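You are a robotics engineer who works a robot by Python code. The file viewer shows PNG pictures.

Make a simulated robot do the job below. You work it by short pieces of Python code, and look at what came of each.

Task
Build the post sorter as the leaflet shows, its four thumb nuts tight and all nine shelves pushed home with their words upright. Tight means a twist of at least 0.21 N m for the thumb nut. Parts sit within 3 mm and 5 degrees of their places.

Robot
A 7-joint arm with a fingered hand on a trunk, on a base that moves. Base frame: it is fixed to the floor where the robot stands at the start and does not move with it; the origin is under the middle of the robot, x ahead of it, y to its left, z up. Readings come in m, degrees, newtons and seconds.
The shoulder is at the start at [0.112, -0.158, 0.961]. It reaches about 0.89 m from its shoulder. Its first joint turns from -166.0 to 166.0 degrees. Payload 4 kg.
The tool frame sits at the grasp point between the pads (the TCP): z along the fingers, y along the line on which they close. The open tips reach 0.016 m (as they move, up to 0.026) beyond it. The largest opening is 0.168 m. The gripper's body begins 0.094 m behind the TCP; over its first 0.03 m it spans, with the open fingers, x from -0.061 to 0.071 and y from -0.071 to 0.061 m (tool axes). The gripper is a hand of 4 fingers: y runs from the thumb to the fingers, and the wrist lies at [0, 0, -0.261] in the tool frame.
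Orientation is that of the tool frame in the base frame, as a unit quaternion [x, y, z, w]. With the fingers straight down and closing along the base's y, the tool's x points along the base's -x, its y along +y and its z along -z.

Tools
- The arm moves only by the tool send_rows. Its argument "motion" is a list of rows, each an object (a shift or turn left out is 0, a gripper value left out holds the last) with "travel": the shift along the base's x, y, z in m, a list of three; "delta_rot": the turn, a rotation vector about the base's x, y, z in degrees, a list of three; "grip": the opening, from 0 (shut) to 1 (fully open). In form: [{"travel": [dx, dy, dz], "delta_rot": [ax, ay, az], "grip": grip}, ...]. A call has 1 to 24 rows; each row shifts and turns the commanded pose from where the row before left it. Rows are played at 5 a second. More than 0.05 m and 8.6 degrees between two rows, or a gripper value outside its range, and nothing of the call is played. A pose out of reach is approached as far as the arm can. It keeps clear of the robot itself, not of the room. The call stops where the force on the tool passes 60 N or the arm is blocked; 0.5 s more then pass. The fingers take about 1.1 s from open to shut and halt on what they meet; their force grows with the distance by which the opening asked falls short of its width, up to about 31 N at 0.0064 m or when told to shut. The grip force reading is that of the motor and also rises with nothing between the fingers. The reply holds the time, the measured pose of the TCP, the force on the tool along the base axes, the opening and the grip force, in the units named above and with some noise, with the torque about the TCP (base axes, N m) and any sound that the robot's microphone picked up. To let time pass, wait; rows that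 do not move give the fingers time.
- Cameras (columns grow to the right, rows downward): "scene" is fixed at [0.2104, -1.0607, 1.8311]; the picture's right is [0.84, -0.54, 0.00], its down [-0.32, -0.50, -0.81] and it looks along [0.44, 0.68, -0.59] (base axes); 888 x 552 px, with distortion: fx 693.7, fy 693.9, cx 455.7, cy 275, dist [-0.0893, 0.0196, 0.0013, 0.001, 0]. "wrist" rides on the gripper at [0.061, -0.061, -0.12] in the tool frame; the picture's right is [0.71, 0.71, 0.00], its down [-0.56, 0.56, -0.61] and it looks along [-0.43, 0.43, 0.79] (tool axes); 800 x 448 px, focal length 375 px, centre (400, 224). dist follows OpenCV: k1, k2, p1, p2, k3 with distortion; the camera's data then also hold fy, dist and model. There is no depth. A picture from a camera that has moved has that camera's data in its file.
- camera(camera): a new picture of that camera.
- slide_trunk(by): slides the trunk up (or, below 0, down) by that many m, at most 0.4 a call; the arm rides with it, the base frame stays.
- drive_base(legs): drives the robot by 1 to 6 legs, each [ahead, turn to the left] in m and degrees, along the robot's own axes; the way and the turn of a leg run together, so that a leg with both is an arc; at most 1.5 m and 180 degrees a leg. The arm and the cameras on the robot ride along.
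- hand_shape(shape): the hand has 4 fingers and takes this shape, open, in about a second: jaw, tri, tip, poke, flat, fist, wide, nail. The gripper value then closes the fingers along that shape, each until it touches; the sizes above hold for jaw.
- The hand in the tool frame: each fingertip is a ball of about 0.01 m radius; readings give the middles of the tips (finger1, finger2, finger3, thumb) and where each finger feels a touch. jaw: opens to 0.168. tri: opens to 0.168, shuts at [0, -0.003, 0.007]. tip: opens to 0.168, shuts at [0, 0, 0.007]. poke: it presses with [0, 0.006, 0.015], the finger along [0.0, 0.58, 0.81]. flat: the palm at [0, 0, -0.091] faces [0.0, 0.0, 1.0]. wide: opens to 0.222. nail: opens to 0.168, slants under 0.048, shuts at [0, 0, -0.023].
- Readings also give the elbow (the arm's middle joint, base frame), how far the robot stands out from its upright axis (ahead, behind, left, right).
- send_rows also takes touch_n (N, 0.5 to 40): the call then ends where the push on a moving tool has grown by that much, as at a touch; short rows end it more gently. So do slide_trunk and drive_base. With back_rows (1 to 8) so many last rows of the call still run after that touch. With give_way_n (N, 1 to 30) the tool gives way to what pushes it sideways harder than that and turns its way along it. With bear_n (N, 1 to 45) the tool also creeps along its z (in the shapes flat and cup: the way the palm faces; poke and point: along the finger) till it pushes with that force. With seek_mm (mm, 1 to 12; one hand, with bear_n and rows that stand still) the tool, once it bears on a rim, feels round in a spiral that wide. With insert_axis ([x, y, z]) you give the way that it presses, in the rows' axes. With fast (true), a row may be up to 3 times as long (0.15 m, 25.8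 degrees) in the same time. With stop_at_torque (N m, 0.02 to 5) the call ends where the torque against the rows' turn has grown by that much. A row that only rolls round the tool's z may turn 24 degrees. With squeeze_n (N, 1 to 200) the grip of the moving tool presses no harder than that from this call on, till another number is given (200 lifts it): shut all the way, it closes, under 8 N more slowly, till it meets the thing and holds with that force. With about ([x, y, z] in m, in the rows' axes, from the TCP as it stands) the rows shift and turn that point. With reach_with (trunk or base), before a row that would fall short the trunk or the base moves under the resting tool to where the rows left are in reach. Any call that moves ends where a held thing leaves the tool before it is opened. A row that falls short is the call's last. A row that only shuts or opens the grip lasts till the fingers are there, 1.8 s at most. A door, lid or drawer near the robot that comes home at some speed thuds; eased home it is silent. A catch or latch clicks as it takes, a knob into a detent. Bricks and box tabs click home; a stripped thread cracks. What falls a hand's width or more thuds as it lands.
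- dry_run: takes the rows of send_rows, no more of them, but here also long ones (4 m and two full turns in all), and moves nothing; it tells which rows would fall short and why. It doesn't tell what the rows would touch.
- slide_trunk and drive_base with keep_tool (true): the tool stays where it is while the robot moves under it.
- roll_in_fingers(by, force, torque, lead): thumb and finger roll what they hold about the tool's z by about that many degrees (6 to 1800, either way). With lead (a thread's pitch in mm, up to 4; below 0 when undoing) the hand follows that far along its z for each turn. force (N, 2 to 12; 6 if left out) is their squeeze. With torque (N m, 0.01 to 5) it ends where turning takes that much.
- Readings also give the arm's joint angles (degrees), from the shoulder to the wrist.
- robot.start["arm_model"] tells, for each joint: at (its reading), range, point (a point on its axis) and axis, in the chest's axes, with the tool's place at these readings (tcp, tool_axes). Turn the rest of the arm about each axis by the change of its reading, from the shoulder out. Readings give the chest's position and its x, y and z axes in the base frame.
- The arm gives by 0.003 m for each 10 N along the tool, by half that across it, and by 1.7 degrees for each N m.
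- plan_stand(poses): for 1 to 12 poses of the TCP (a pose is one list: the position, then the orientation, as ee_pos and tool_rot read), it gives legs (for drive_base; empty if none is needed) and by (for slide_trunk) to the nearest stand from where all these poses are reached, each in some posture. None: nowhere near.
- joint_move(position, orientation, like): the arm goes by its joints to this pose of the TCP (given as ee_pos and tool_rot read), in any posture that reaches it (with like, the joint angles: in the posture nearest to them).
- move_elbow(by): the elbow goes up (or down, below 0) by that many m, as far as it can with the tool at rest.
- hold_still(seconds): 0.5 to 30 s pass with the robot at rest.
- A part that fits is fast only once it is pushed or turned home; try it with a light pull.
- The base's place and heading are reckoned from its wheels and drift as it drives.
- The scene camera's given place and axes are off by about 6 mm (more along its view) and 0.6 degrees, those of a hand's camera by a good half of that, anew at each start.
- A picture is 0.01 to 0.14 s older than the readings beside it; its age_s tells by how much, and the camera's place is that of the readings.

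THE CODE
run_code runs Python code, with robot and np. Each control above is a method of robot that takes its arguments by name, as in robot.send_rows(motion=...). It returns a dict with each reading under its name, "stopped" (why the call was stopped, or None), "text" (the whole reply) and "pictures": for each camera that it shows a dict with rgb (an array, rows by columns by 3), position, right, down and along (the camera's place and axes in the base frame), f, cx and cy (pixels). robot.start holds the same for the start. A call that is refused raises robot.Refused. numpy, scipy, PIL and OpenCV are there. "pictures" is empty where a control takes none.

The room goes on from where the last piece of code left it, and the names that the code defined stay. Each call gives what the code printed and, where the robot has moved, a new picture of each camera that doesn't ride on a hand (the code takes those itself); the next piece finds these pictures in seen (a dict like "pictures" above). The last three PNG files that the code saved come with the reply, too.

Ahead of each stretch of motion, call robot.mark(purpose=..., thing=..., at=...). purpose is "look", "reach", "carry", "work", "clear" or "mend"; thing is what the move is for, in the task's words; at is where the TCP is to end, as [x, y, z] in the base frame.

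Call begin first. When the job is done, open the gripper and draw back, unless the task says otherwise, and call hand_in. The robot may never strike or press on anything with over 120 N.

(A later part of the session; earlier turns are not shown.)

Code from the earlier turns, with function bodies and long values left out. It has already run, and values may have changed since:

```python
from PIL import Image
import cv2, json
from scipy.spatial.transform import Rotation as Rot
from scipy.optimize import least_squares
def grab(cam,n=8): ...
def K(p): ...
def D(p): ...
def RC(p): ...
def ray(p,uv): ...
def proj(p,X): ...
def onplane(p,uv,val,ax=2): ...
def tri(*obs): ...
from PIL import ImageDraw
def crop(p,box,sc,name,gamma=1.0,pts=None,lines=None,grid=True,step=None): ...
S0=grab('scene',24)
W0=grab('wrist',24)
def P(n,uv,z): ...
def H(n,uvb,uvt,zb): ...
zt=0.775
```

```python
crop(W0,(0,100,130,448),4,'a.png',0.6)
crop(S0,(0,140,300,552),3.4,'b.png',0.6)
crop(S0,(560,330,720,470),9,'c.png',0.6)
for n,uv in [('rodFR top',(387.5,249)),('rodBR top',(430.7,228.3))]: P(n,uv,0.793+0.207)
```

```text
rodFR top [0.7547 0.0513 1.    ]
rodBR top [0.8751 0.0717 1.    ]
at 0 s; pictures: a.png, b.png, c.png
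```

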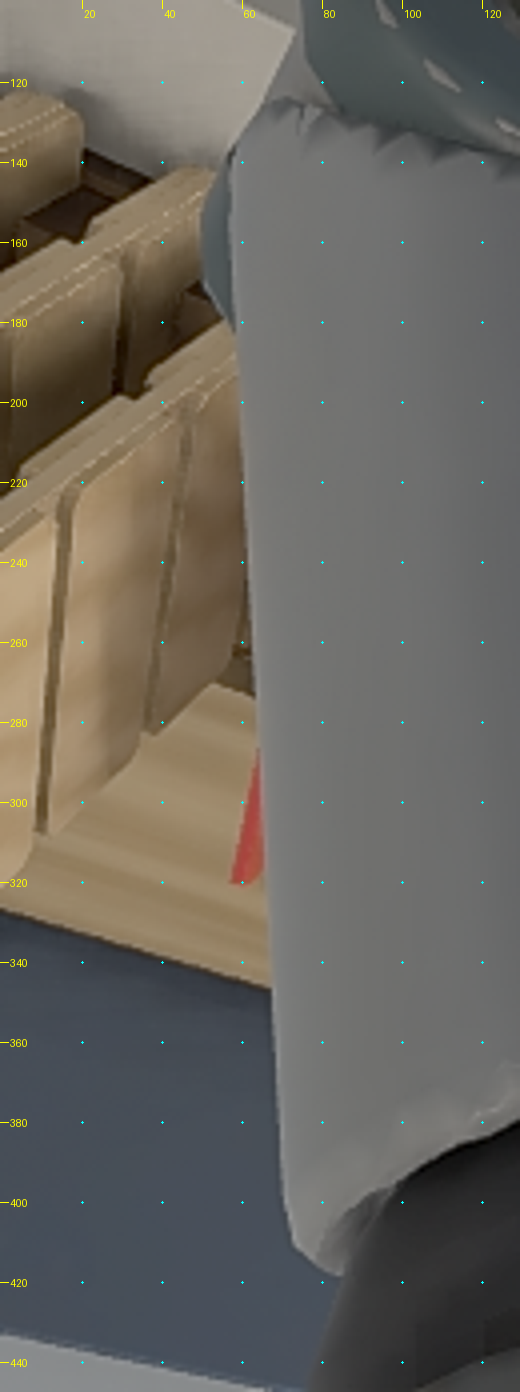

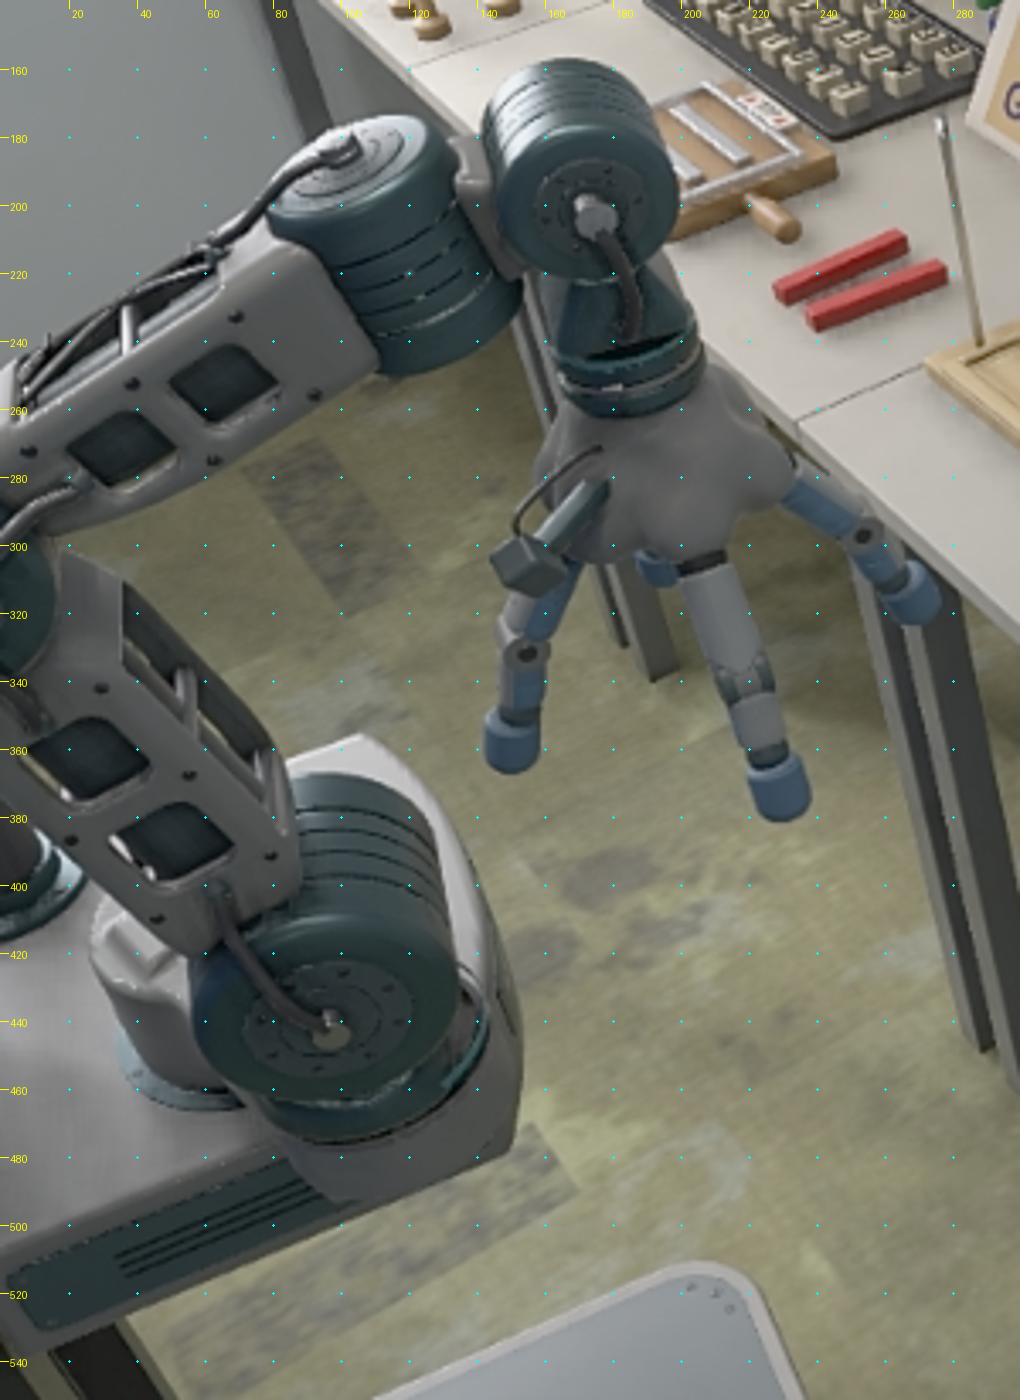

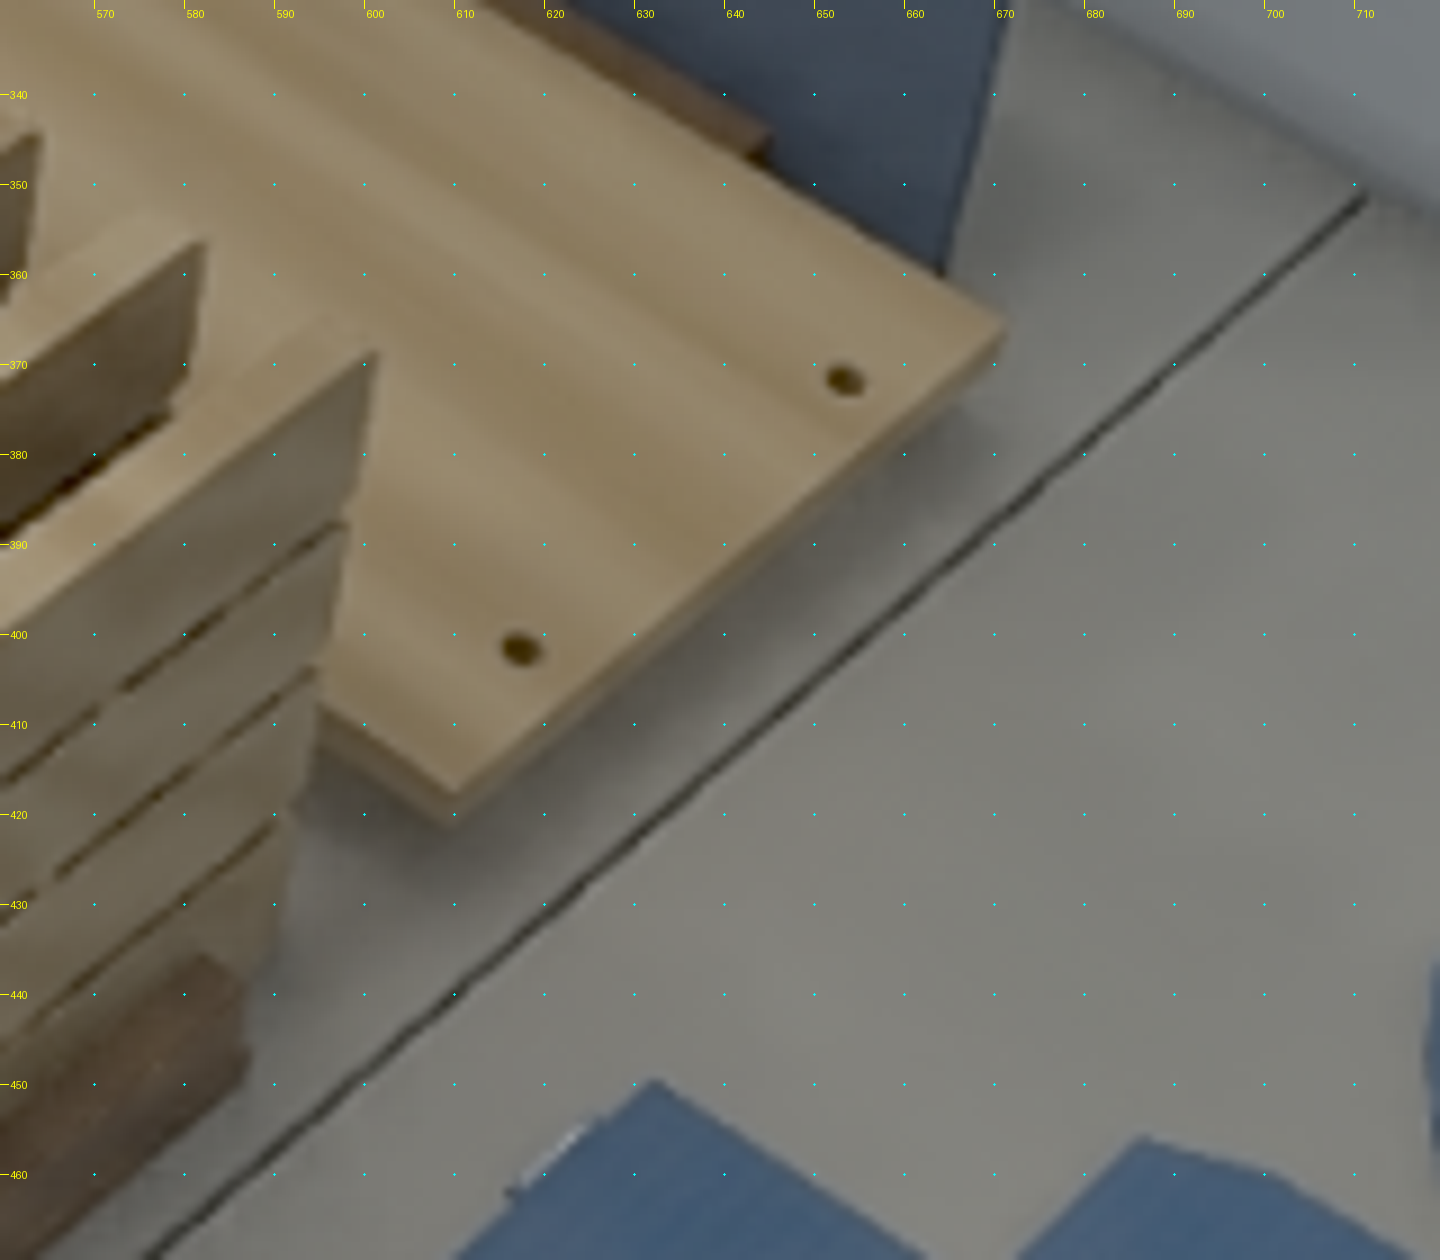

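```python
AM=robot.start['arm_model']
Q0=np.array(AM['at']);PT=np.array(AM['point']);AX=np.array(AM['axis']);AX=AX/np.linalg.norm(AX,axis=1)[:,None]
RNG=np.array(AM['range']);TCP0=np.array(AM['tcp']);TR0=np.array(AM['tool_axes']).T
def fk(q):
    R=np.eye(3);t=np.zeros(3);pts=[]
    for i in range(7):
        pts.append(R@PT[i]+t)
        Ri=Rot.from_rotvec(AX[i]*np.radians(q[i]-Q0[i])).as_matrix()
        t=t+R@(PT[i]-Ri@PT[i]);R=R@Ri
    return R@TCP0+t,R@TR0,np.array(pts)
ch=np.array(robot.start['chest position'])
p,R,pts=fk(Q0)
L=[proj(S0,np.r_[pts,[p]]+ch)]
for z in (0.8,0.88,0.96):
    a=np.linspace(0,2*np.pi,30)
    L.append(proj(S0,np.c_[0.1122+0.06*np.cos(a),-0.1575+0.06*np.sin(a),0*a+z]))
crop(S0,(0,140,300,552),3.4,'b.png',0.6,lines=L,pts=L[0])
for z in (0.15,0.2,0.25,0.3,0.35): print(z,onplane(S0,(212,512),z))
for z in (0.85,0.9,0.95,1.0): print(z,onplane(S0,(106,356),z),onplane(S0,(150,470),z),onplane(S0,(2,515),z))
# table legs
print(onplane(S0,(303,463),0),onplane(S0,(289,449),0))
print(onplane(S0,(711,351),0.78),onplane(S0,(576,470),0.78))
```

```text
0.15 [0.2574 0.2882 0.15  ]
0.2 [0.256  0.2481 0.2   ]
0.25 [0.2546 0.208  0.25  ]
0.3 [0.2532 0.1679 0.3   ]
0.35 [0.2518 0.1277 0.35  ]
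0.85 [0.1607 0.2233 0.85  ] [ 0.1698 -0.1303  0.85  ] [-0.0735 -0.0931  0.85  ]
0.9 [0.1633 0.1579 0.9   ] [ 0.1719 -0.1778  0.9   ] [-0.059  -0.1424  0.9   ]
0.95 [0.1658 0.0924 0.95  ] [ 0.1739 -0.2252  0.95  ] [-0.0446 -0.1918  0.95  ]
1.0 [0.1683 0.027  1.    ] [ 0.176  -0.2726  1.    ] [-0.0301 -0.2411  1.    ]
[ 0.5783  0.4347 -0.    ] [0.5615 0.5145 0.    ]
[ 1.3157 -0.41    0.78  ] [ 0.8439 -0.4931  0.78  ]
at 0 s; pictures: b.png
```

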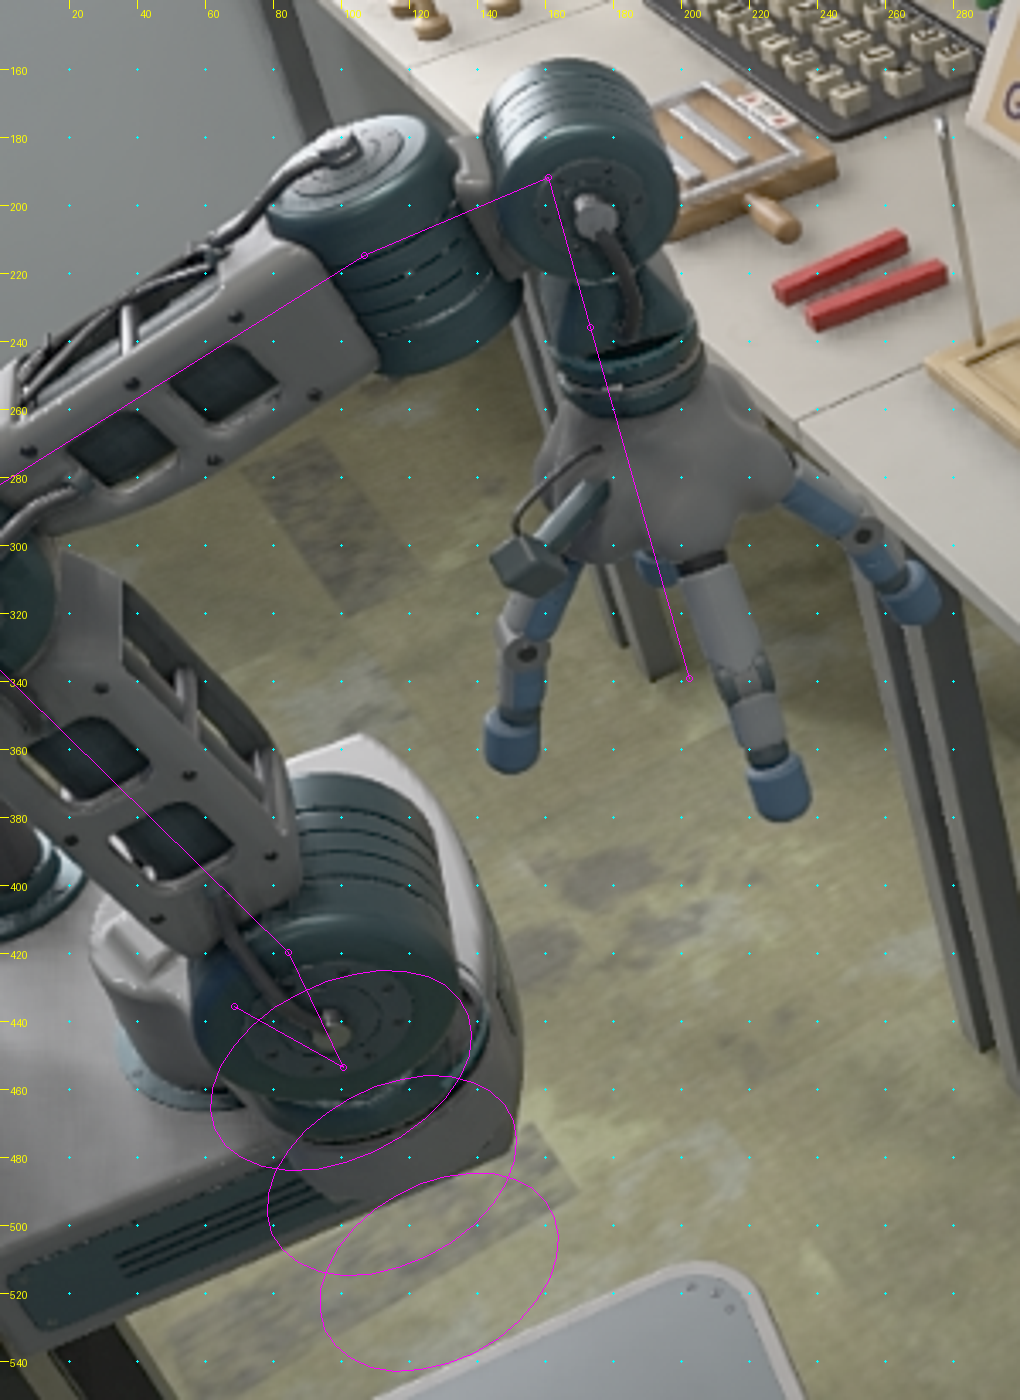

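```python
ps=[robot.camera(camera='wrist') for i in range(5)]
print(ps[0]['text'],ps[0]['taken'])
for q in ps: print(q['pictures']['wrist']['position'],q['pictures']['wrist']['along'])
print(W0['position'],W0['along'],W0['right'])
TH=np.radians(9.5)
RT=Rot.from_euler('z',TH).as_matrix()
def B(u,v=None,z=None):
    a=np.array(u,float) if v is None else np.array([u,v,z],float)
    return a@RT.T
def U(x): return np.array(x,float)@RT
for n,uv,z in [('stand FR top',(474.5,227),0.915),('stand FL top',(360.5,163),0.915),('stand leg',(471,274),0.778),('leaflet BR',(469.5,222),0.915),('leaflet BL',(364.5,163),0.915)]:
    print(n,U(onplane(S0,uv,z)))
def Rtool(zdir,ydir):
    z=np.array(zdir,float);z/=np.linalg.norm(z);y=np.array(ydir,float);y-=z*(y@z);y/=np.linalg.norm(y)
    return np.c_[np.cross(y,z),y,z]
def ik(p,R,q0,stand,zc=1.105,w=0.0005):
    # p,R in table frame; stand=(u,v,heading rel. table)
    Rb=Rot.from_euler('z',stand[2],degrees=True).as_matrix()
    pc=Rb.T@(np.array(p)-[stand[0],stand[1],zc]);Rc=Rb.T@R
    def f(q):
        a,b,_=fk(q);return np.r_[a-pc,0.3*Rot.from_matrix(b@Rc.T).as_rotvec(),w*np.radians(q-q0)]
    r=least_squares(f,np.clip(q0,RNG[:,0]+.1,RNG[:,1]-.1),bounds=(RNG[:,0],RNG[:,1]))
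    return r.x,np.linalg.norm(r.fun[:6])
Rd=Rtool([0,0,-1],[-1,1,0])
for st in [(0.41,-0.15,0),(0.42,-0.16,0)]:
  print(st)
  for n,p in [('back',(1.125,-0.347,0.93)),('back up',(1.12,-0.347,0.99)),('rodBL',(0.876,0.39,1.03)),('N2',(0.979,0.216,0.79)),('strip',(0.635,0.15,0.79)),('top',(0.965,-0.363,0.83)),('upr4',(0.755,-0.59,1.0)),('upr1',(0.755,-0.46,1.12))]:
    q,e=ik(p,Rd,Q0,st);print(n,q.round(0),round(e,4))
```

```text
taken 
[ 0.2519 -0.2392  1.2466] [ 0.4344  0.4338 -0.7894]
[ 0.2519 -0.2392  1.2466] [ 0.4344  0.4338 -0.7894]
[ 0.2519 -0.2392  1.2466] [ 0.4344  0.4338 -0.7894]
[ 0.2519 -0.2392  1.2466] [ 0.4344  0.4338 -0.7894]
[ 0.2519 -0.2392  1.2466] [ 0.4344  0.4338 -0.7894]
[ 0.2519 -0.2392  1.2466] [ 0.4344  0.4338 -0.7894] [-0.7064  0.7078  0.0002]
stand FR top [ 1.045  -0.0391  0.915 ]
stand FL top [1.041  0.4333 0.915 ]
stand leg [ 1.0336 -0.0412  0.778 ]
leaflet BR [ 1.0519 -0.0138  0.915 ]
leaflet BL [1.0494 0.4254 0.915 ]
(0.41, -0.15, 0)
back [  36.  -26.   59.   43.   -0.   79. -146.] 0.0
back up [  34.  -22.   55.   38.   -0.   87. -147.] 0.0
rodBL [-39. -19.  55.  29.   0.  96. -77.] 0.0
N2 [  4. -52.  65.  59.  -0.  56. -87.] 0.0
strip [  38. -123.   45.  101.   -0.   35.  -50.] 0.0
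top [  69.  -61.   44.   90.   -0.   45. -143.] 0.0
upr4 [ 137.  -98.   55.   36.   -2.   89. -172.] 0.0001
upr1 [ 113.  -81.   17.   73.  -42.   90. -125.] 0.0
(0.42, -0.16, 0)
back [  39.  -30.   56.   48.   -0.   76. -144.] 0.0
back up [  37.  -28.   51.   44.   -0.   85. -145.] 0.0
rodBL [-41. -17.  56.  28.   0.  96. -77.] 0.0
N2 [  3. -53.  65.  59.  -0.  56. -86.] 0.0
strip [  36. -123.   46.   99.   -0.   35.  -48.] 0.0
top [  69.  -63.   43.   93.   -0.   44. -141.] 0.0
upr4 [ 142. -103.   55.   36.   -2.   89. -172.] 0.0001
upr1 [  87.  -60.   -6.  101.   -0.   85. -162.] 0.0
at 0 s; pictures: none, as the robot has not moved
```

```python
def arcs(legs,p=(0,0,0)):
    x,y,h=p;h=np.radians(h)
    for s,a in legs:
        a=np.radians(a)
        c=s*np.sinc(a/2/np.pi)
        x+=c*np.cos(h+a/2);y+=c*np.sin(h+a/2);h+=a
    return np.array([x,y,np.degrees(h)])
def biarc(p0,p1,s0=0.2):
    f=lambda k:(arcs([[k[0],k[1]],[k[0],k[2]]],p0)-p1)*[1,1,0.01]
    r=least_squares(f,[s0,0,0]);k=r.x
    return [[float(k[0]),float(k[1])],[float(k[0]),float(k[2])]]
LOG=[];last=robot.start
def show(r):
    global last
    last=r;LOG.append({k:v for k,v in r.items() if k!='pictures'})
    R=Rot.from_quat(r['tool_rot']).as_matrix()
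    print('t',r['clock'],'stop',r['stopped'],'uvz',U(r['ee_pos']),'F',U(r['contact_force']).round(1),'T',U(r['torque']).round(2),'w',r['gripper_width'],'gf',r['grip_force'],'q',r['joint angles'],'chest z',r['chest position'][2])
tg=B(0.412,-0.152,0)
legs=biarc((0,0,0),np.array([tg[0],tg[1],9.5]));print(legs)
robot.mark(purpose='reach',thing='thumb nuts behind the base',at=B(0.724,-0.33,1.185).tolist())
r=robot.slide_trunk(by=0.06);show(r)
r=robot.drive_base(legs=legs);show(r);print(r['text'])
W1=grab('wrist',12)
crop(W1,(0,0,800,448),2,'a.png',0.7)
```

```text
[[0.22252483657316777, -26.233422131138312], [0.22252483657316777, 35.733422131143975]]
t 1.4 stop None uvz [ 0.2778 -0.226   1.1845] F [0.2 0.5 0.5] T [ 0.01  0.03 -0.02] w 0.1679 gf 0.1 q [71.3, -65.8, -24.0, 103.0, -0.1, 101.0, -95.5] chest z 1.1014
t 5.0 stop None uvz [ 0.7174 -0.3186  1.1844] F [ 0.2 -0.  -0.1] T [-0.02  0.01  0.01] w 0.1679 gf 0.0 q [71.3, -65.7, -24.0, 102.9, -0.1, 101.1, -95.5] chest z 1.102
clock: 5.0
ee_pos: [0.7601, -0.1958, 1.1844]
tool_rot: [-0.089, 0.996, 0.0, 0.0]
contact_force: [0.2, 0.0, -0.1]
torque: [-0.02, 0.01, 0.01]
gripper_width: 0.1679
grip_force: 0.0
shape: jaw
fingertips: [[0.0932, -0.0002, 0.0073], [-0.0004, 0.0933, 0.0073], [-0.0932, 0.0003, 0.0063], [0.0002, -0.0929, 0.0075]]
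joint angles: [71.3, -65.7, -24.0, 102.9, -0.1, 101.1, -95.5]
elbow: [0.4866, -0.2162, 1.3561]
trunk travel left (down, up): [-0.586, 0.004]
robot x, y, heading: [0.4202, -0.0767, 10.2]
stands out: [0.418, 0.256, 0.267, 0.282]
chest position: [0.4198, -0.0762, 1.102]
chest axes: [[0.9844, 0.1762, -0.0003], [-0.1762, 0.9844, 0.0], [0.0003, 0.0, 1.0]]
at 5 s; pictures: scene, a.png
```

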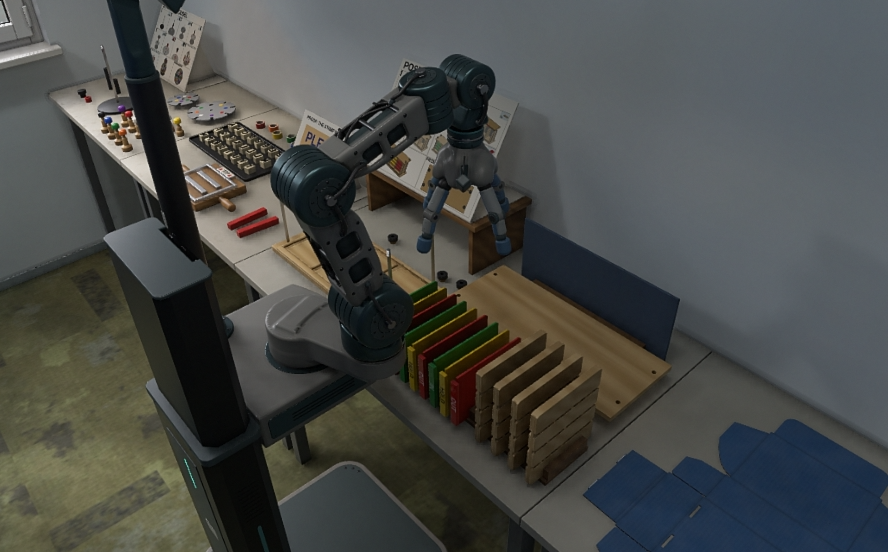

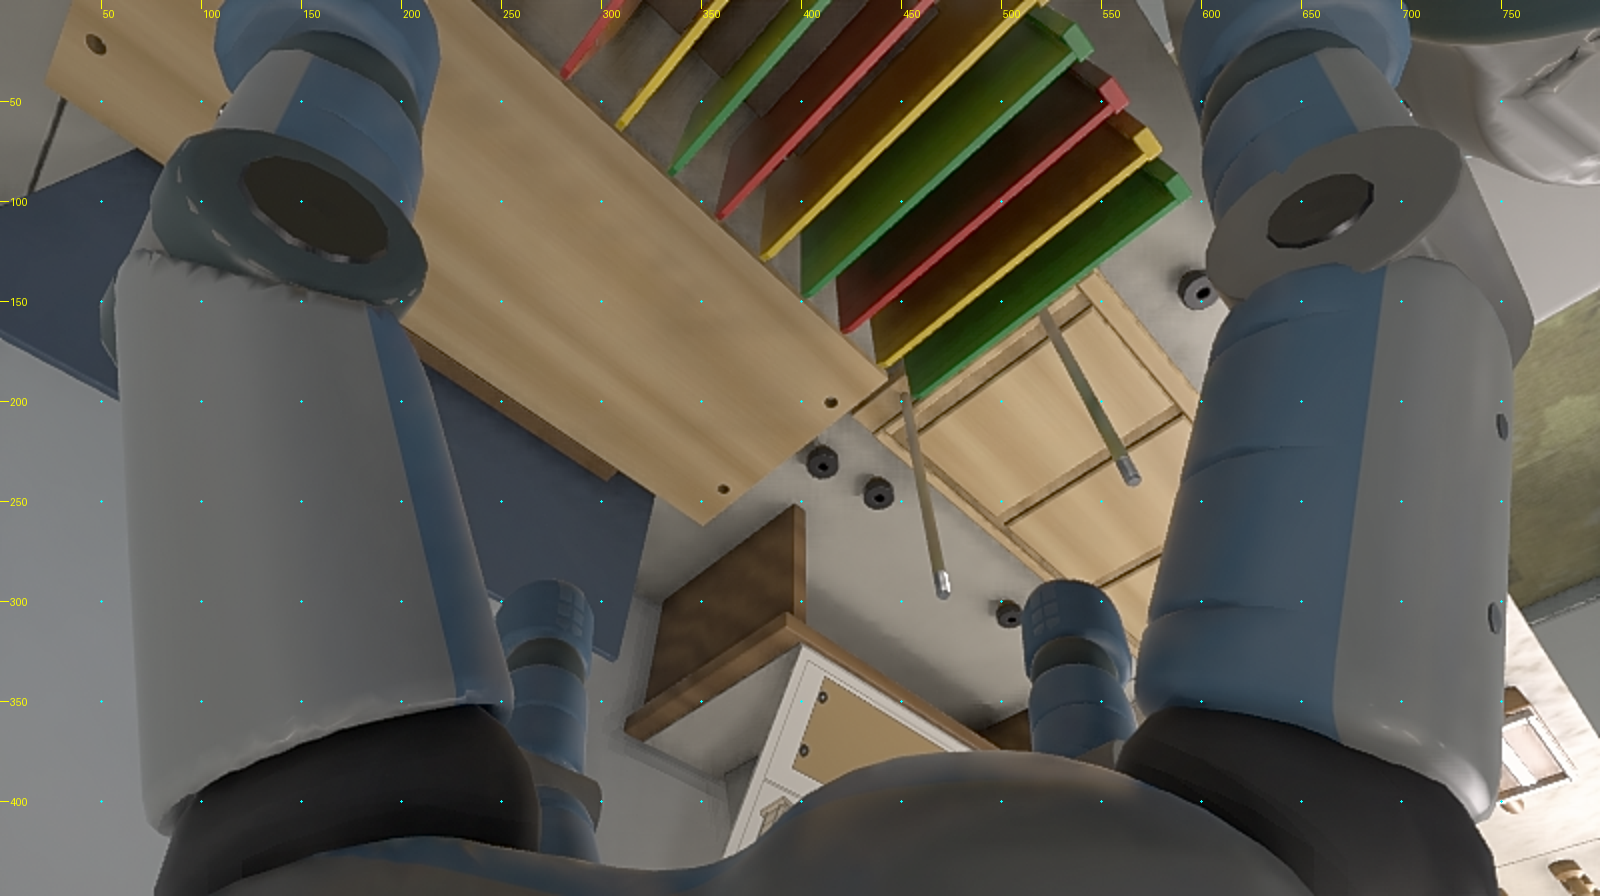

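```python
S1=grab('scene',16)
crop(W1,(290,170,600,380),5.2,'a.png',0.7)
crop(W1,(270,0,620,215),4.6,'b.png',0.7,step=10)
crop(W1,(0,0,130,130),6,'c.png',0.7)
```

```text
at 5 s; pictures: a.png, b.png, c.png
```

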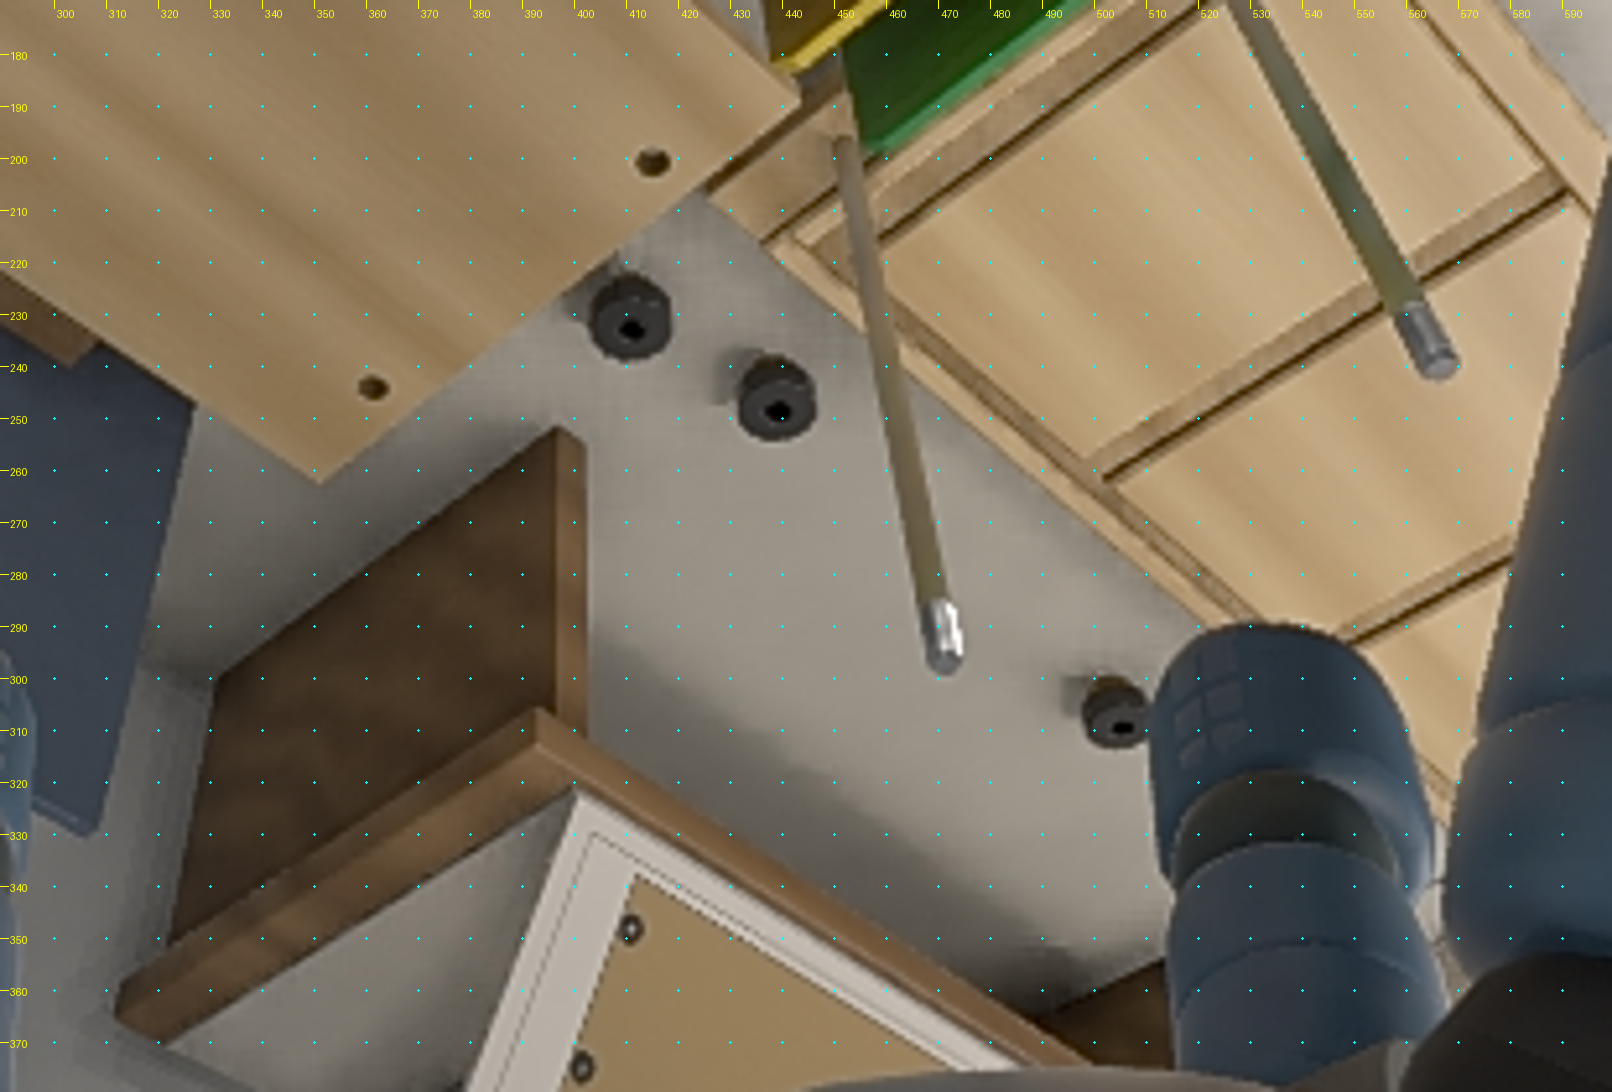

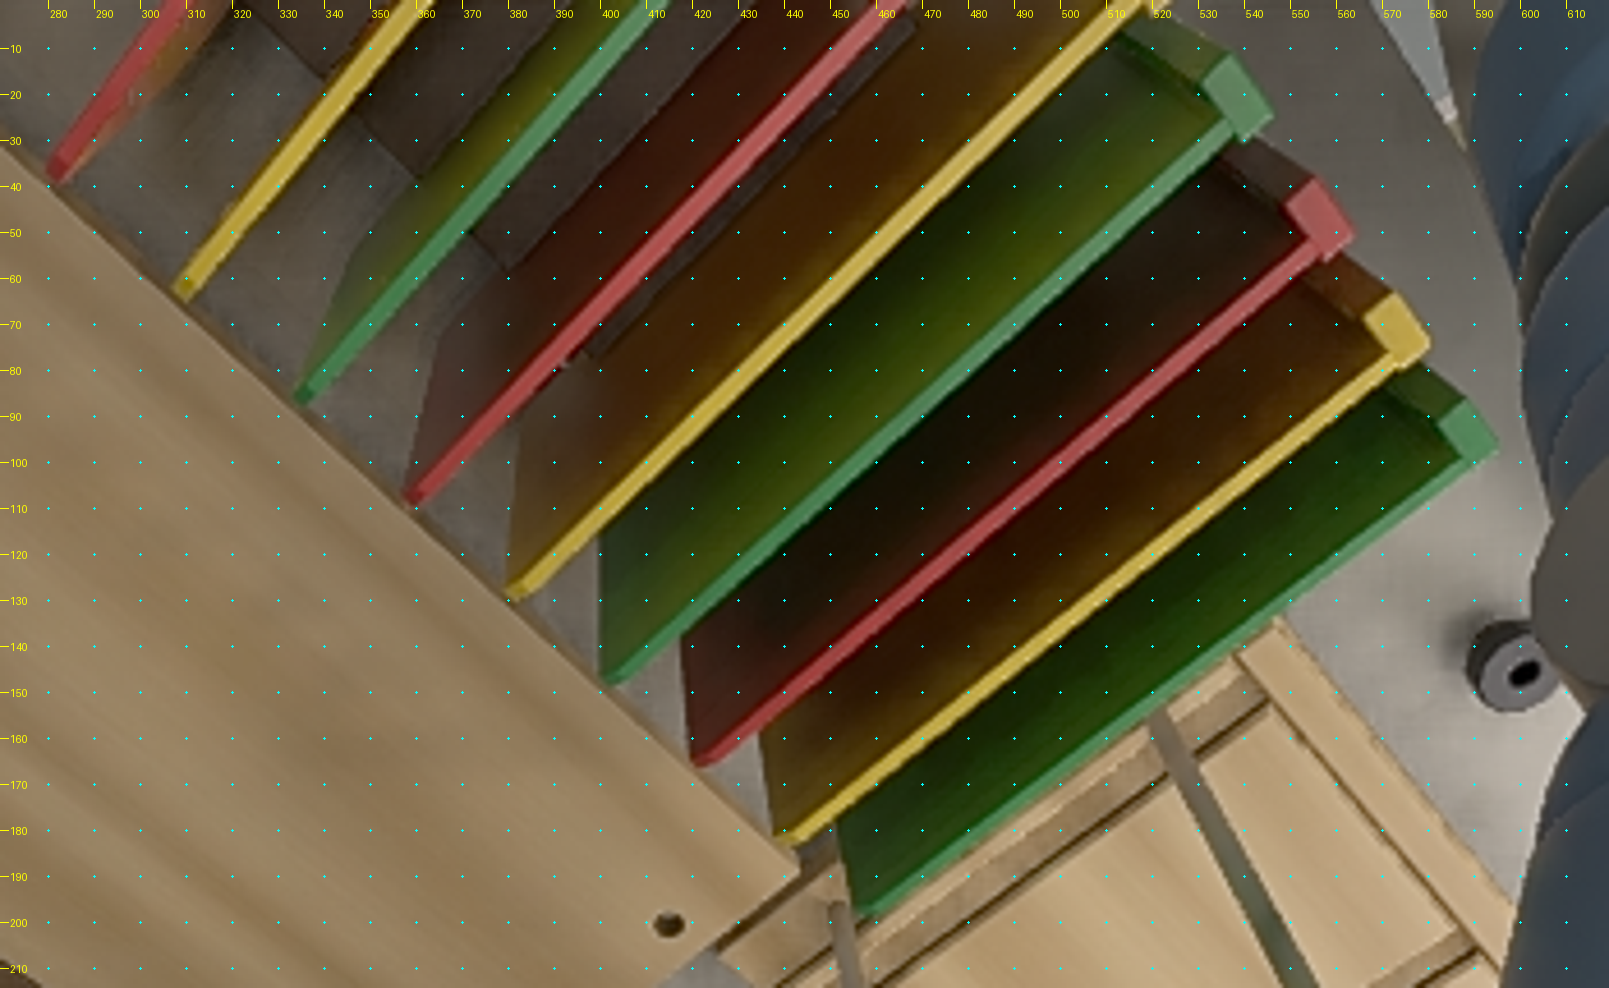

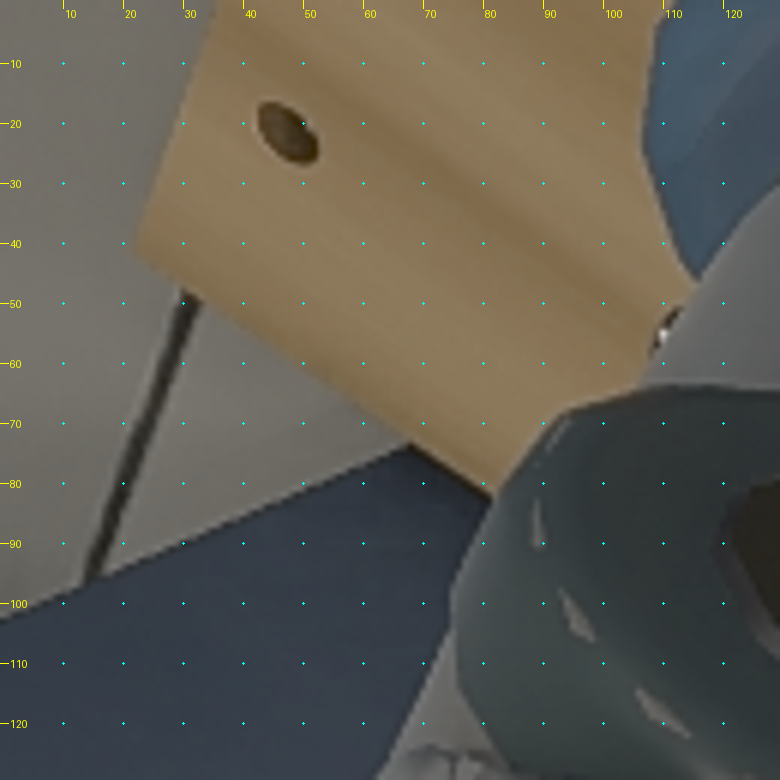

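```python
IMG={'S0':(S0,'scene',0),'W0':(W0,'wrist',0),'W1':(W1,'wrist',1)}
OBS={'S0':dict(N1=(341.2,322),N2=(392,235.7),N3=(441.5,273.3),N4=(461,282.2),hBL=(494.8,273.7),hFL=(458,294.8),hBR=(653.3,371.7),hFR=(617.3,401.7),tBL=(503,264),tBR=(671.3,365.6),tFR=(610,417.6),
  rFR=(387.6,249.3),rBR=(430.7,228.7),rFL=(276,174.3),rBL=(315.5,159.5),stF=(474.5,227),leg=(471.3,274.2),lfR=(469.6,221.7),bkL=(524.6,217.8),bkR=(678.5,299.5),ln1=(463.8,206.6),ln2=(470,191.3),g3b=(398,265),g3f=(341.8,293),hold=(535.5,278.5),sh1=(435.5,281.3),sh4=(464.5,301.3),sh7=(496,322.5)),
 'W0':dict(N1=(381.2,299.6),N2=(381.7,403.8),g3f=(401,336),g3b=(355,376),bFR=(319.5,290.5)),
 'W1':dict(N1=(600.8,145.6),N2=(505.5,309.4),N3=(439.2,248.5),N4=(411.1,232.7),hBL=(361.3,244.1),hFL=(415,200.6),hBR=(47.4,21.5),tBL=(351,262.6),tBR=(21.5,41.2),
  rFR=(566.3,239.5),rBR=(471.4,296.5),stF=(393.3,313),leg=(397,251.3),lfR=(400.7,322),bkL=(307.8,329),ln1=(410.9,348.2),ln2=(401.6,374.7),g3b=(502,262),g3f=(591,207),hold=(303,240.5),bFR=(547.5,134.5),sh1=(456,199),sh4=(401.5,147.5),sh7=(335,86))}
SAMEZ=[['N1','N2','N3','N4'],['hBL','hFL','hBR','hFR','tBL','tBR','tFR'],['rFR','rBR','rFL','rBL'],['bkL','bkR'],['sh1','sh4','sh7'],['g3b','g3f']]
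REF=1
CAL=dict(scene=np.zeros(6),wrist=np.zeros(6),stand={},img={})
LM={}
def camfix(p,kind,st=None,cal=None,dimg=None):
    cal=cal or CAL
    R=RT.T@RC(p);c=U(p['position']);d=cal[kind]
    c=c+R@d[:3];R=R@Rot.from_rotvec(d[3:]).as_matrix()
    if dimg is not None:
        c=c+dimg[:3];R=Rot.from_rotvec(dimg[3:]).as_matrix()@R
    if kind=='wrist' and st is not None and st!=REF and st in cal['stand']:
        s=cal['stand'][st];Rz=Rot.from_euler('z',s[2]).as_matrix();o=np.array([0.4,0,0])
        c=Rz@(c-o)+o+[s[0],s[1],0];R=Rz@R
    q=dict(p);q.update(position=c,right=R[:,0],down=R[:,1],along=R[:,2]);return q
def C(name):
    p,kind,st=IMG[name];return camfix(p,kind,st,dimg=CAL['img'].get(name))
EXTRA=[]
SIGW={'scene':0.4,'wrist':0.4}
def BA(verbose=True):
    names=sorted({n for o in OBS.values() for n in o})
    for n in names:
        if n not in LM:
            ob=[(C(i),o[n]) for i,o in OBS.items() if n in o]
            LM[n]=tri(*ob)[0] if len(ob)>1 else onplane(ob[0][0],ob[0][1],0.9)
    sts=sorted({v[2] for k,v in IMG.items() if v[1]=='wrist' and v[2]!=REF and k in OBS})
    wi=[k for k,v in IMG.items() if v[1]=='wrist' and k in OBS]
    x0=np.r_[CAL['scene'],CAL['wrist'],np.ravel([CAL['stand'].get(s,np.zeros(3)) for s in sts]),np.ravel([CAL['img'].get(s,np.zeros(6)) for s in wi]),np.ravel([LM[n] for n in names])]
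    def unpack(x):
        k=12+3*len(sts);m=k+6*len(wi)
        cal=dict(scene=x[:6],wrist=x[6:12],stand=dict(zip(sts,x[12:k].reshape(-1,3))),img=dict(zip(wi,x[k:m].reshape(-1,6))))
        return cal,dict(zip(names,x[m:].reshape(-1,3)))
    def f(x,rep=False):
        cal,lm=unpack(x);res=[]
        for i,o in OBS.items():
            p,kind,st=IMG[i];c=camfix(p,kind,st,cal,cal['img'].get(i))
            e=proj(c,np.array([lm[n] for n in o]))-np.array(list(o.values()))
            if rep: print(i,'rms',np.sqrt((e**2).mean()).round(2),{n:tuple(v.round(1).tolist()) for n,v in zip(o,e) if np.abs(v).max()>0.9})
            res.append(e.ravel()/SIGW[kind])
        res.append(cal['scene']/np.r_[[0.012]*3,[0.012]*3]);res.append(cal['wrist']/np.r_[[0.003,0.003,0.004],[0.006]*3])
        for s in cal['stand'].values(): res.append(s/[0.015,0.015,0.02])
        for s in cal['img'].values(): res.append(s/np.r_[[0.0007]*3,[0.001]*3])
        for g in SAMEZ:
            z=np.array([lm[n][2] for n in g if n in lm]);res.append((z-z.mean())/0.0003)
        for e in EXTRA: res.append(np.atleast_1d(e(lm,cal)))
        res.append((x[-3*len(names):]-x0[-3*len(names):])/1.0)
        return np.concatenate(res)
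    r=least_squares(f,x0,loss='soft_l1',f_scale=2.0,x_scale=0.001,max_nfev=40)
    cal,lm=unpack(r.x);CAL['scene']=cal['scene'];CAL['wrist']=cal['wrist'];CAL['stand'].update(cal['stand']);CAL['img'].update(cal['img']);LM.update(lm)
    f(r.x,True)
    J=r.jac;sd=np.sqrt(np.diag(np.linalg.pinv(J.T@J)));_,sdl=unpack(sd)
    print('scene',CAL['scene'],'\nwrist',CAL['wrist'],'sd',sd[6:12],'\nstand',CAL['stand'])
    if verbose:
        for n in names: print(n,LM[n],(sdl[n]*1000).round(1))
BA()
```

```text
S0 rms 5.16 {'rFR': (-3.6, 3.5), 'rBR': (-1.1, 1.7), 'rFL': (-0.1, -25.7), 'rBL': (-0.1, -25.9), 'lfR': (-0.5, -0.9), 'bkL': (9.0, 4.5), 'ln1': (-0.4, -4.6)}
W0 rms 4.58 {'bFR': (0.6, 14.4)}
W1 rms 0.39 {'bFR': (-0.5, -1.9)}
scene [ 0.0005  0.0104 -0.0188  0.0038 -0.0094  0.007 ] 
wrist [-0.0144 -0.0062 -0.0113 -0.0093 -0.0006  0.0078] sd [0.0092 0.0049 0.0086 0.0038 0.0045 0.0056] 
stand {0: array([-0.0014,  0.0113,  0.0029])}
N1 [ 0.6248 -0.0277  0.8358] [ 8.9 10.8 11.9]
N2 [0.9259 0.1742 0.836 ] [11.  13.3 11.9]
N3 [ 0.9117 -0.0422  0.836 ] [10.3 10.9 11.9]
N4 [ 0.9216 -0.1017  0.836 ] [10.3 10.3 11.9]
bFR [ 0.6679 -0.1145  0.8602] [ 8.9 10.  11.7]
bkL [ 1.1545 -0.1187  0.9152] [102.5  58.4  82. ]
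bkR [ 1.1511 -0.5458  0.9151] [100.9  49.6  82. ]
g3b [0.8533 0.0582 0.8388] [10.1 11.8 11.8]
g3f [0.6852 0.0573 0.8389] [ 9.3 11.7 11.8]
hBL [ 0.9853 -0.1529  0.8549] [10.7 10.3 11.6]
hBR [ 0.9847 -0.6078  0.8548] [10.2  8.9 11.6]
hFL [ 0.8646 -0.154   0.8549] [ 9.7 10.1 11.6]
hFR [ 0.8641 -0.6093  0.8549] [ 9.2  8.7 11.6]
hold [ 1.0607 -0.2174  0.8378] [11.8 10.  12.6]
leg [ 0.9749 -0.0813  0.8239] [11.3 11.3 13.1]
lfR [ 0.9538 -0.0958  0.9935] [15.  15.3 15.3]
ln1 [ 0.8669 -0.1714  1.1097] [113.  123.2 109.6]
ln2 [ 1.0312 -0.0153  1.0078] [44.7 46.2 36.7]
rBL [0.9413 0.5338 1.0102] [246.6 385.9  12.7]
rBR [ 0.8434 -0.0857  1.0104] [10.9 13.2 12.7]
rFL [0.8085 0.5272 1.0102] [214.3 372.   12.7]
rFR [ 0.7151 -0.087   1.0105] [ 9.1 13.1 12.7]
sh1 [ 0.7885 -0.1677  0.942 ] [ 9.1  9.7 10.6]
sh4 [ 0.7872 -0.262   0.942 ] [ 9.   9.  10.6]
sh7 [ 0.787  -0.3546  0.942 ] [ 8.8  8.5 10.6]
stF [ 0.9689 -0.0956  0.9703] [12.2 12.1 12.2]
tBL [ 1.0289 -0.1374  0.8549] [11.1 10.5 11.6]
tBR [ 1.0271 -0.6222  0.8548] [10.6  9.1 11.6]
tFR [ 0.8213 -0.625   0.8549] [ 8.9  8.7 11.6]
at 5 s; pictures: none, as the robot has not moved
```

```python
_ls=least_squares
def gn(f,x0,it=12,c=2.5):
    x=x0.copy()
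    for k in range(it):
        r=f(x);J=np.stack([(f(x+1e-6*e)-r)/1e-6 for e in np.eye(len(x))],1)
        w=1/(1+(r/c)**2)**0.25 if k>1 else np.ones(len(r))
        dx=-np.linalg.lstsq(J*w[:,None],r*w,rcond=None)[0];x=x+dx
        if np.abs(dx).max()<2e-5 and k>2: break
    class O: pass
    o=O();o.x=x;o.jac=J*w[:,None];return o
def least_squares(f,x0,**k):
    if k.get('loss')=='soft_l1': return gn(f,np.array(x0,float))
    return _ls(f,x0,**k)
LM.clear();CAL.update(scene=np.zeros(6),wrist=np.zeros(6),stand={},img={})
BA()
```

```text
S0 rms 0.18 {}
W0 rms 3.7 {'bFR': (1.4, 11.5)}
W1 rms 0.59 {'bFR': (-0.6, -3.9)}
scene [-0.0029 -0.0075  0.0064 -0.0076 -0.016   0.    ] 
wrist [-0.0002 -0.0006 -0.0005 -0.002  -0.0016  0.0007] sd [0.0029 0.0029 0.0039 0.0032 0.0041 0.0045] 
stand {0: array([-0.002 ,  0.0097,  0.0004])}
N1 [ 0.6204 -0.0148  0.8289] [4.1 5.9 7.2]
N2 [0.9172 0.1853 0.8289] [5.9 8.1 7.2]
N3 [ 0.9058 -0.0279  0.8289] [5.3 5.9 7.2]
N4 [ 0.9163 -0.0868  0.8289] [5.3 5.4 7.2]
bFR [ 0.6618 -0.1011  0.8498] [4.  5.2 7. ]
bkL [ 1.0463 -0.161   0.9903] [7.3 5.6 6.8]
bkR [ 1.0517 -0.5714  0.9903] [7.5 4.7 6.8]
g3b [0.8467 0.071  0.8317] [5.1 6.8 7.2]
g3f [0.6797 0.0695 0.8318] [4.4 6.7 7.2]
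hBL [ 0.9746 -0.1417  0.8555] [5.5 5.4 6.9]
hBR [ 0.9795 -0.5897  0.8555] [5.4 4.4 6.9]
hFL [ 0.8563 -0.1432  0.8555] [4.6 5.2 6.9]
hFR [ 0.8622 -0.5912  0.8555] [4.6 4.2 6.9]
hold [ 1.0475 -0.2058  0.8404] [6.6 5.1 7.8]
leg [ 0.9715 -0.0638  0.8133] [6.5 6.7 8.6]
lfR [ 0.968  -0.0593  0.9653] [8.9 9.3 9.5]
ln1 [ 0.9846 -0.0207  0.9826] [15.4 16.9 14.9]
ln2 [1.032  0.0085 0.9934] [34.3 35.9 28.8]
rBL [0.8142 0.3517 1.0272] [ 6.1 10.5  5.7]
rBR [ 0.823  -0.0948  1.0272] [4.6 5.5 5.7]
rFL [0.6998 0.3518 1.0272] [ 5.6 10.5  5.7]
rFR [ 0.7056 -0.0961  1.0272] [3.9 5.4 5.7]
sh1 [ 0.7825 -0.1552  0.9396] [4.1 4.8 6.2]
sh4 [ 0.7821 -0.2479  0.9396] [4.  4.1 6.2]
sh7 [ 0.7827 -0.3394  0.9396] [3.9 3.7 6.2]
stF [ 0.9696 -0.0734  0.9562] [8.1 8.2 8.8]
tBL [ 1.017  -0.1265  0.8555] [5.9 5.6 6.9]
tBR [ 1.0215 -0.6038  0.8555] [5.8 4.5 6.9]
tFR [ 0.8203 -0.6069  0.8555] [4.4 4.2 6.9]
at 5 s; pictures: none, as the robot has not moved
```

```python
del OBS['W0']['bFR'];del OBS['W1']['bFR'];del LM['bFR']
BA()
def toolUV(r):
    return U(r['ee_pos']),RT.T@Rot.from_quat(r['tool_rot']).as_matrix()
p,R=toolUV(last)
IMG['S1']=(S1,'scene',1)
tips=np.array(last['fingertips'])@R.T+p
crop(S1,(400,130,540,270),8,'a.png',0.7,pts=np.r_[proj(C('S1'),tips),proj(S1,B(tips))])
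print(proj(C('S1'),tips),proj(S1,B(tips)))
```

```text
S0 rms 0.17 {}
W0 rms 0.17 {}
W1 rms 0.09 {}
scene [-0.0047 -0.0042  0.0012 -0.0057 -0.014  -0.0025] 
wrist [-0.0003 -0.0003 -0.0001 -0.0041 -0.0032 -0.0003] sd [0.0029 0.0029 0.0039 0.0032 0.0041 0.0045] 
stand {0: array([-0.0093,  0.004 ,  0.0057])}
N1 [ 0.6218 -0.0138  0.8252] [4.1 5.9 7.2]
N2 [0.9212 0.1893 0.8253] [6.  8.1 7.2]
N3 [ 0.9096 -0.0254  0.8253] [5.3 5.9 7.2]
N4 [ 0.9202 -0.0846  0.8253] [5.3 5.4 7.2]
bkL [ 1.0499 -0.1598  0.9889] [7.3 5.6 6.7]
bkR [ 1.0556 -0.5724  0.9889] [7.5 4.7 6.8]
g3b [0.8499 0.0735 0.8282] [5.2 6.8 7.2]
g3f [0.6815 0.0714 0.8282] [4.4 6.7 7.2]
hBL [ 0.9781 -0.1405  0.8532] [5.6 5.4 6.9]
hBR [ 0.9832 -0.5911  0.8532] [5.4 4.4 6.9]
hFL [ 0.8589 -0.1422  0.8532] [4.6 5.2 6.9]
hFR [ 0.8649 -0.5927  0.8532] [4.6 4.2 6.9]
hold [ 1.0517 -0.2048  0.8379] [6.6 5.1 7.7]
leg [ 0.9755 -0.0618  0.8102] [6.5 6.7 8.6]
lfR [ 0.972  -0.0567  0.9626] [9.  9.3 9.5]
ln1 [ 0.9894 -0.017   0.9794] [15.5 16.9 14.9]
ln2 [1.0343 0.0094 0.9929] [34.7 36.2 29. ]
rBL [0.8166 0.3565 1.0244] [ 6.2 10.5  5.7]
rBR [ 0.8258 -0.0922  1.0244] [4.6 5.5 5.7]
rFL [0.7012 0.3558 1.0244] [ 5.6 10.5  5.7]
rFR [ 0.7074 -0.0939  1.0245] [3.9 5.4 5.7]
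sh1 [ 0.7849 -0.1536  0.9366] [4.2 4.8 6.2]
sh4 [ 0.7845 -0.2469  0.9367] [4.  4.1 6.2]
sh7 [ 0.7852 -0.339   0.9367] [3.9 3.7 6.2]
stF [ 0.9735 -0.0711  0.9537] [8.1 8.2 8.8]
tBL [ 1.0208 -0.1251  0.8532] [6.  5.6 6.9]
tBR [ 1.0255 -0.6052  0.8532] [5.8 4.5 6.9]
tFR [ 0.8227 -0.6085  0.8532] [4.4 4.2 6.9]
[[423.3007 249.5497]
 [429.4458 208.6683]
 [501.4032 209.5915]
 [501.8345 251.2437]] [[410.7359 251.139 ]
 [417.0312 210.4988]
 [488.8602 211.3024]
 [489.156  252.6525]]
at 5 s; pictures: a.png
```

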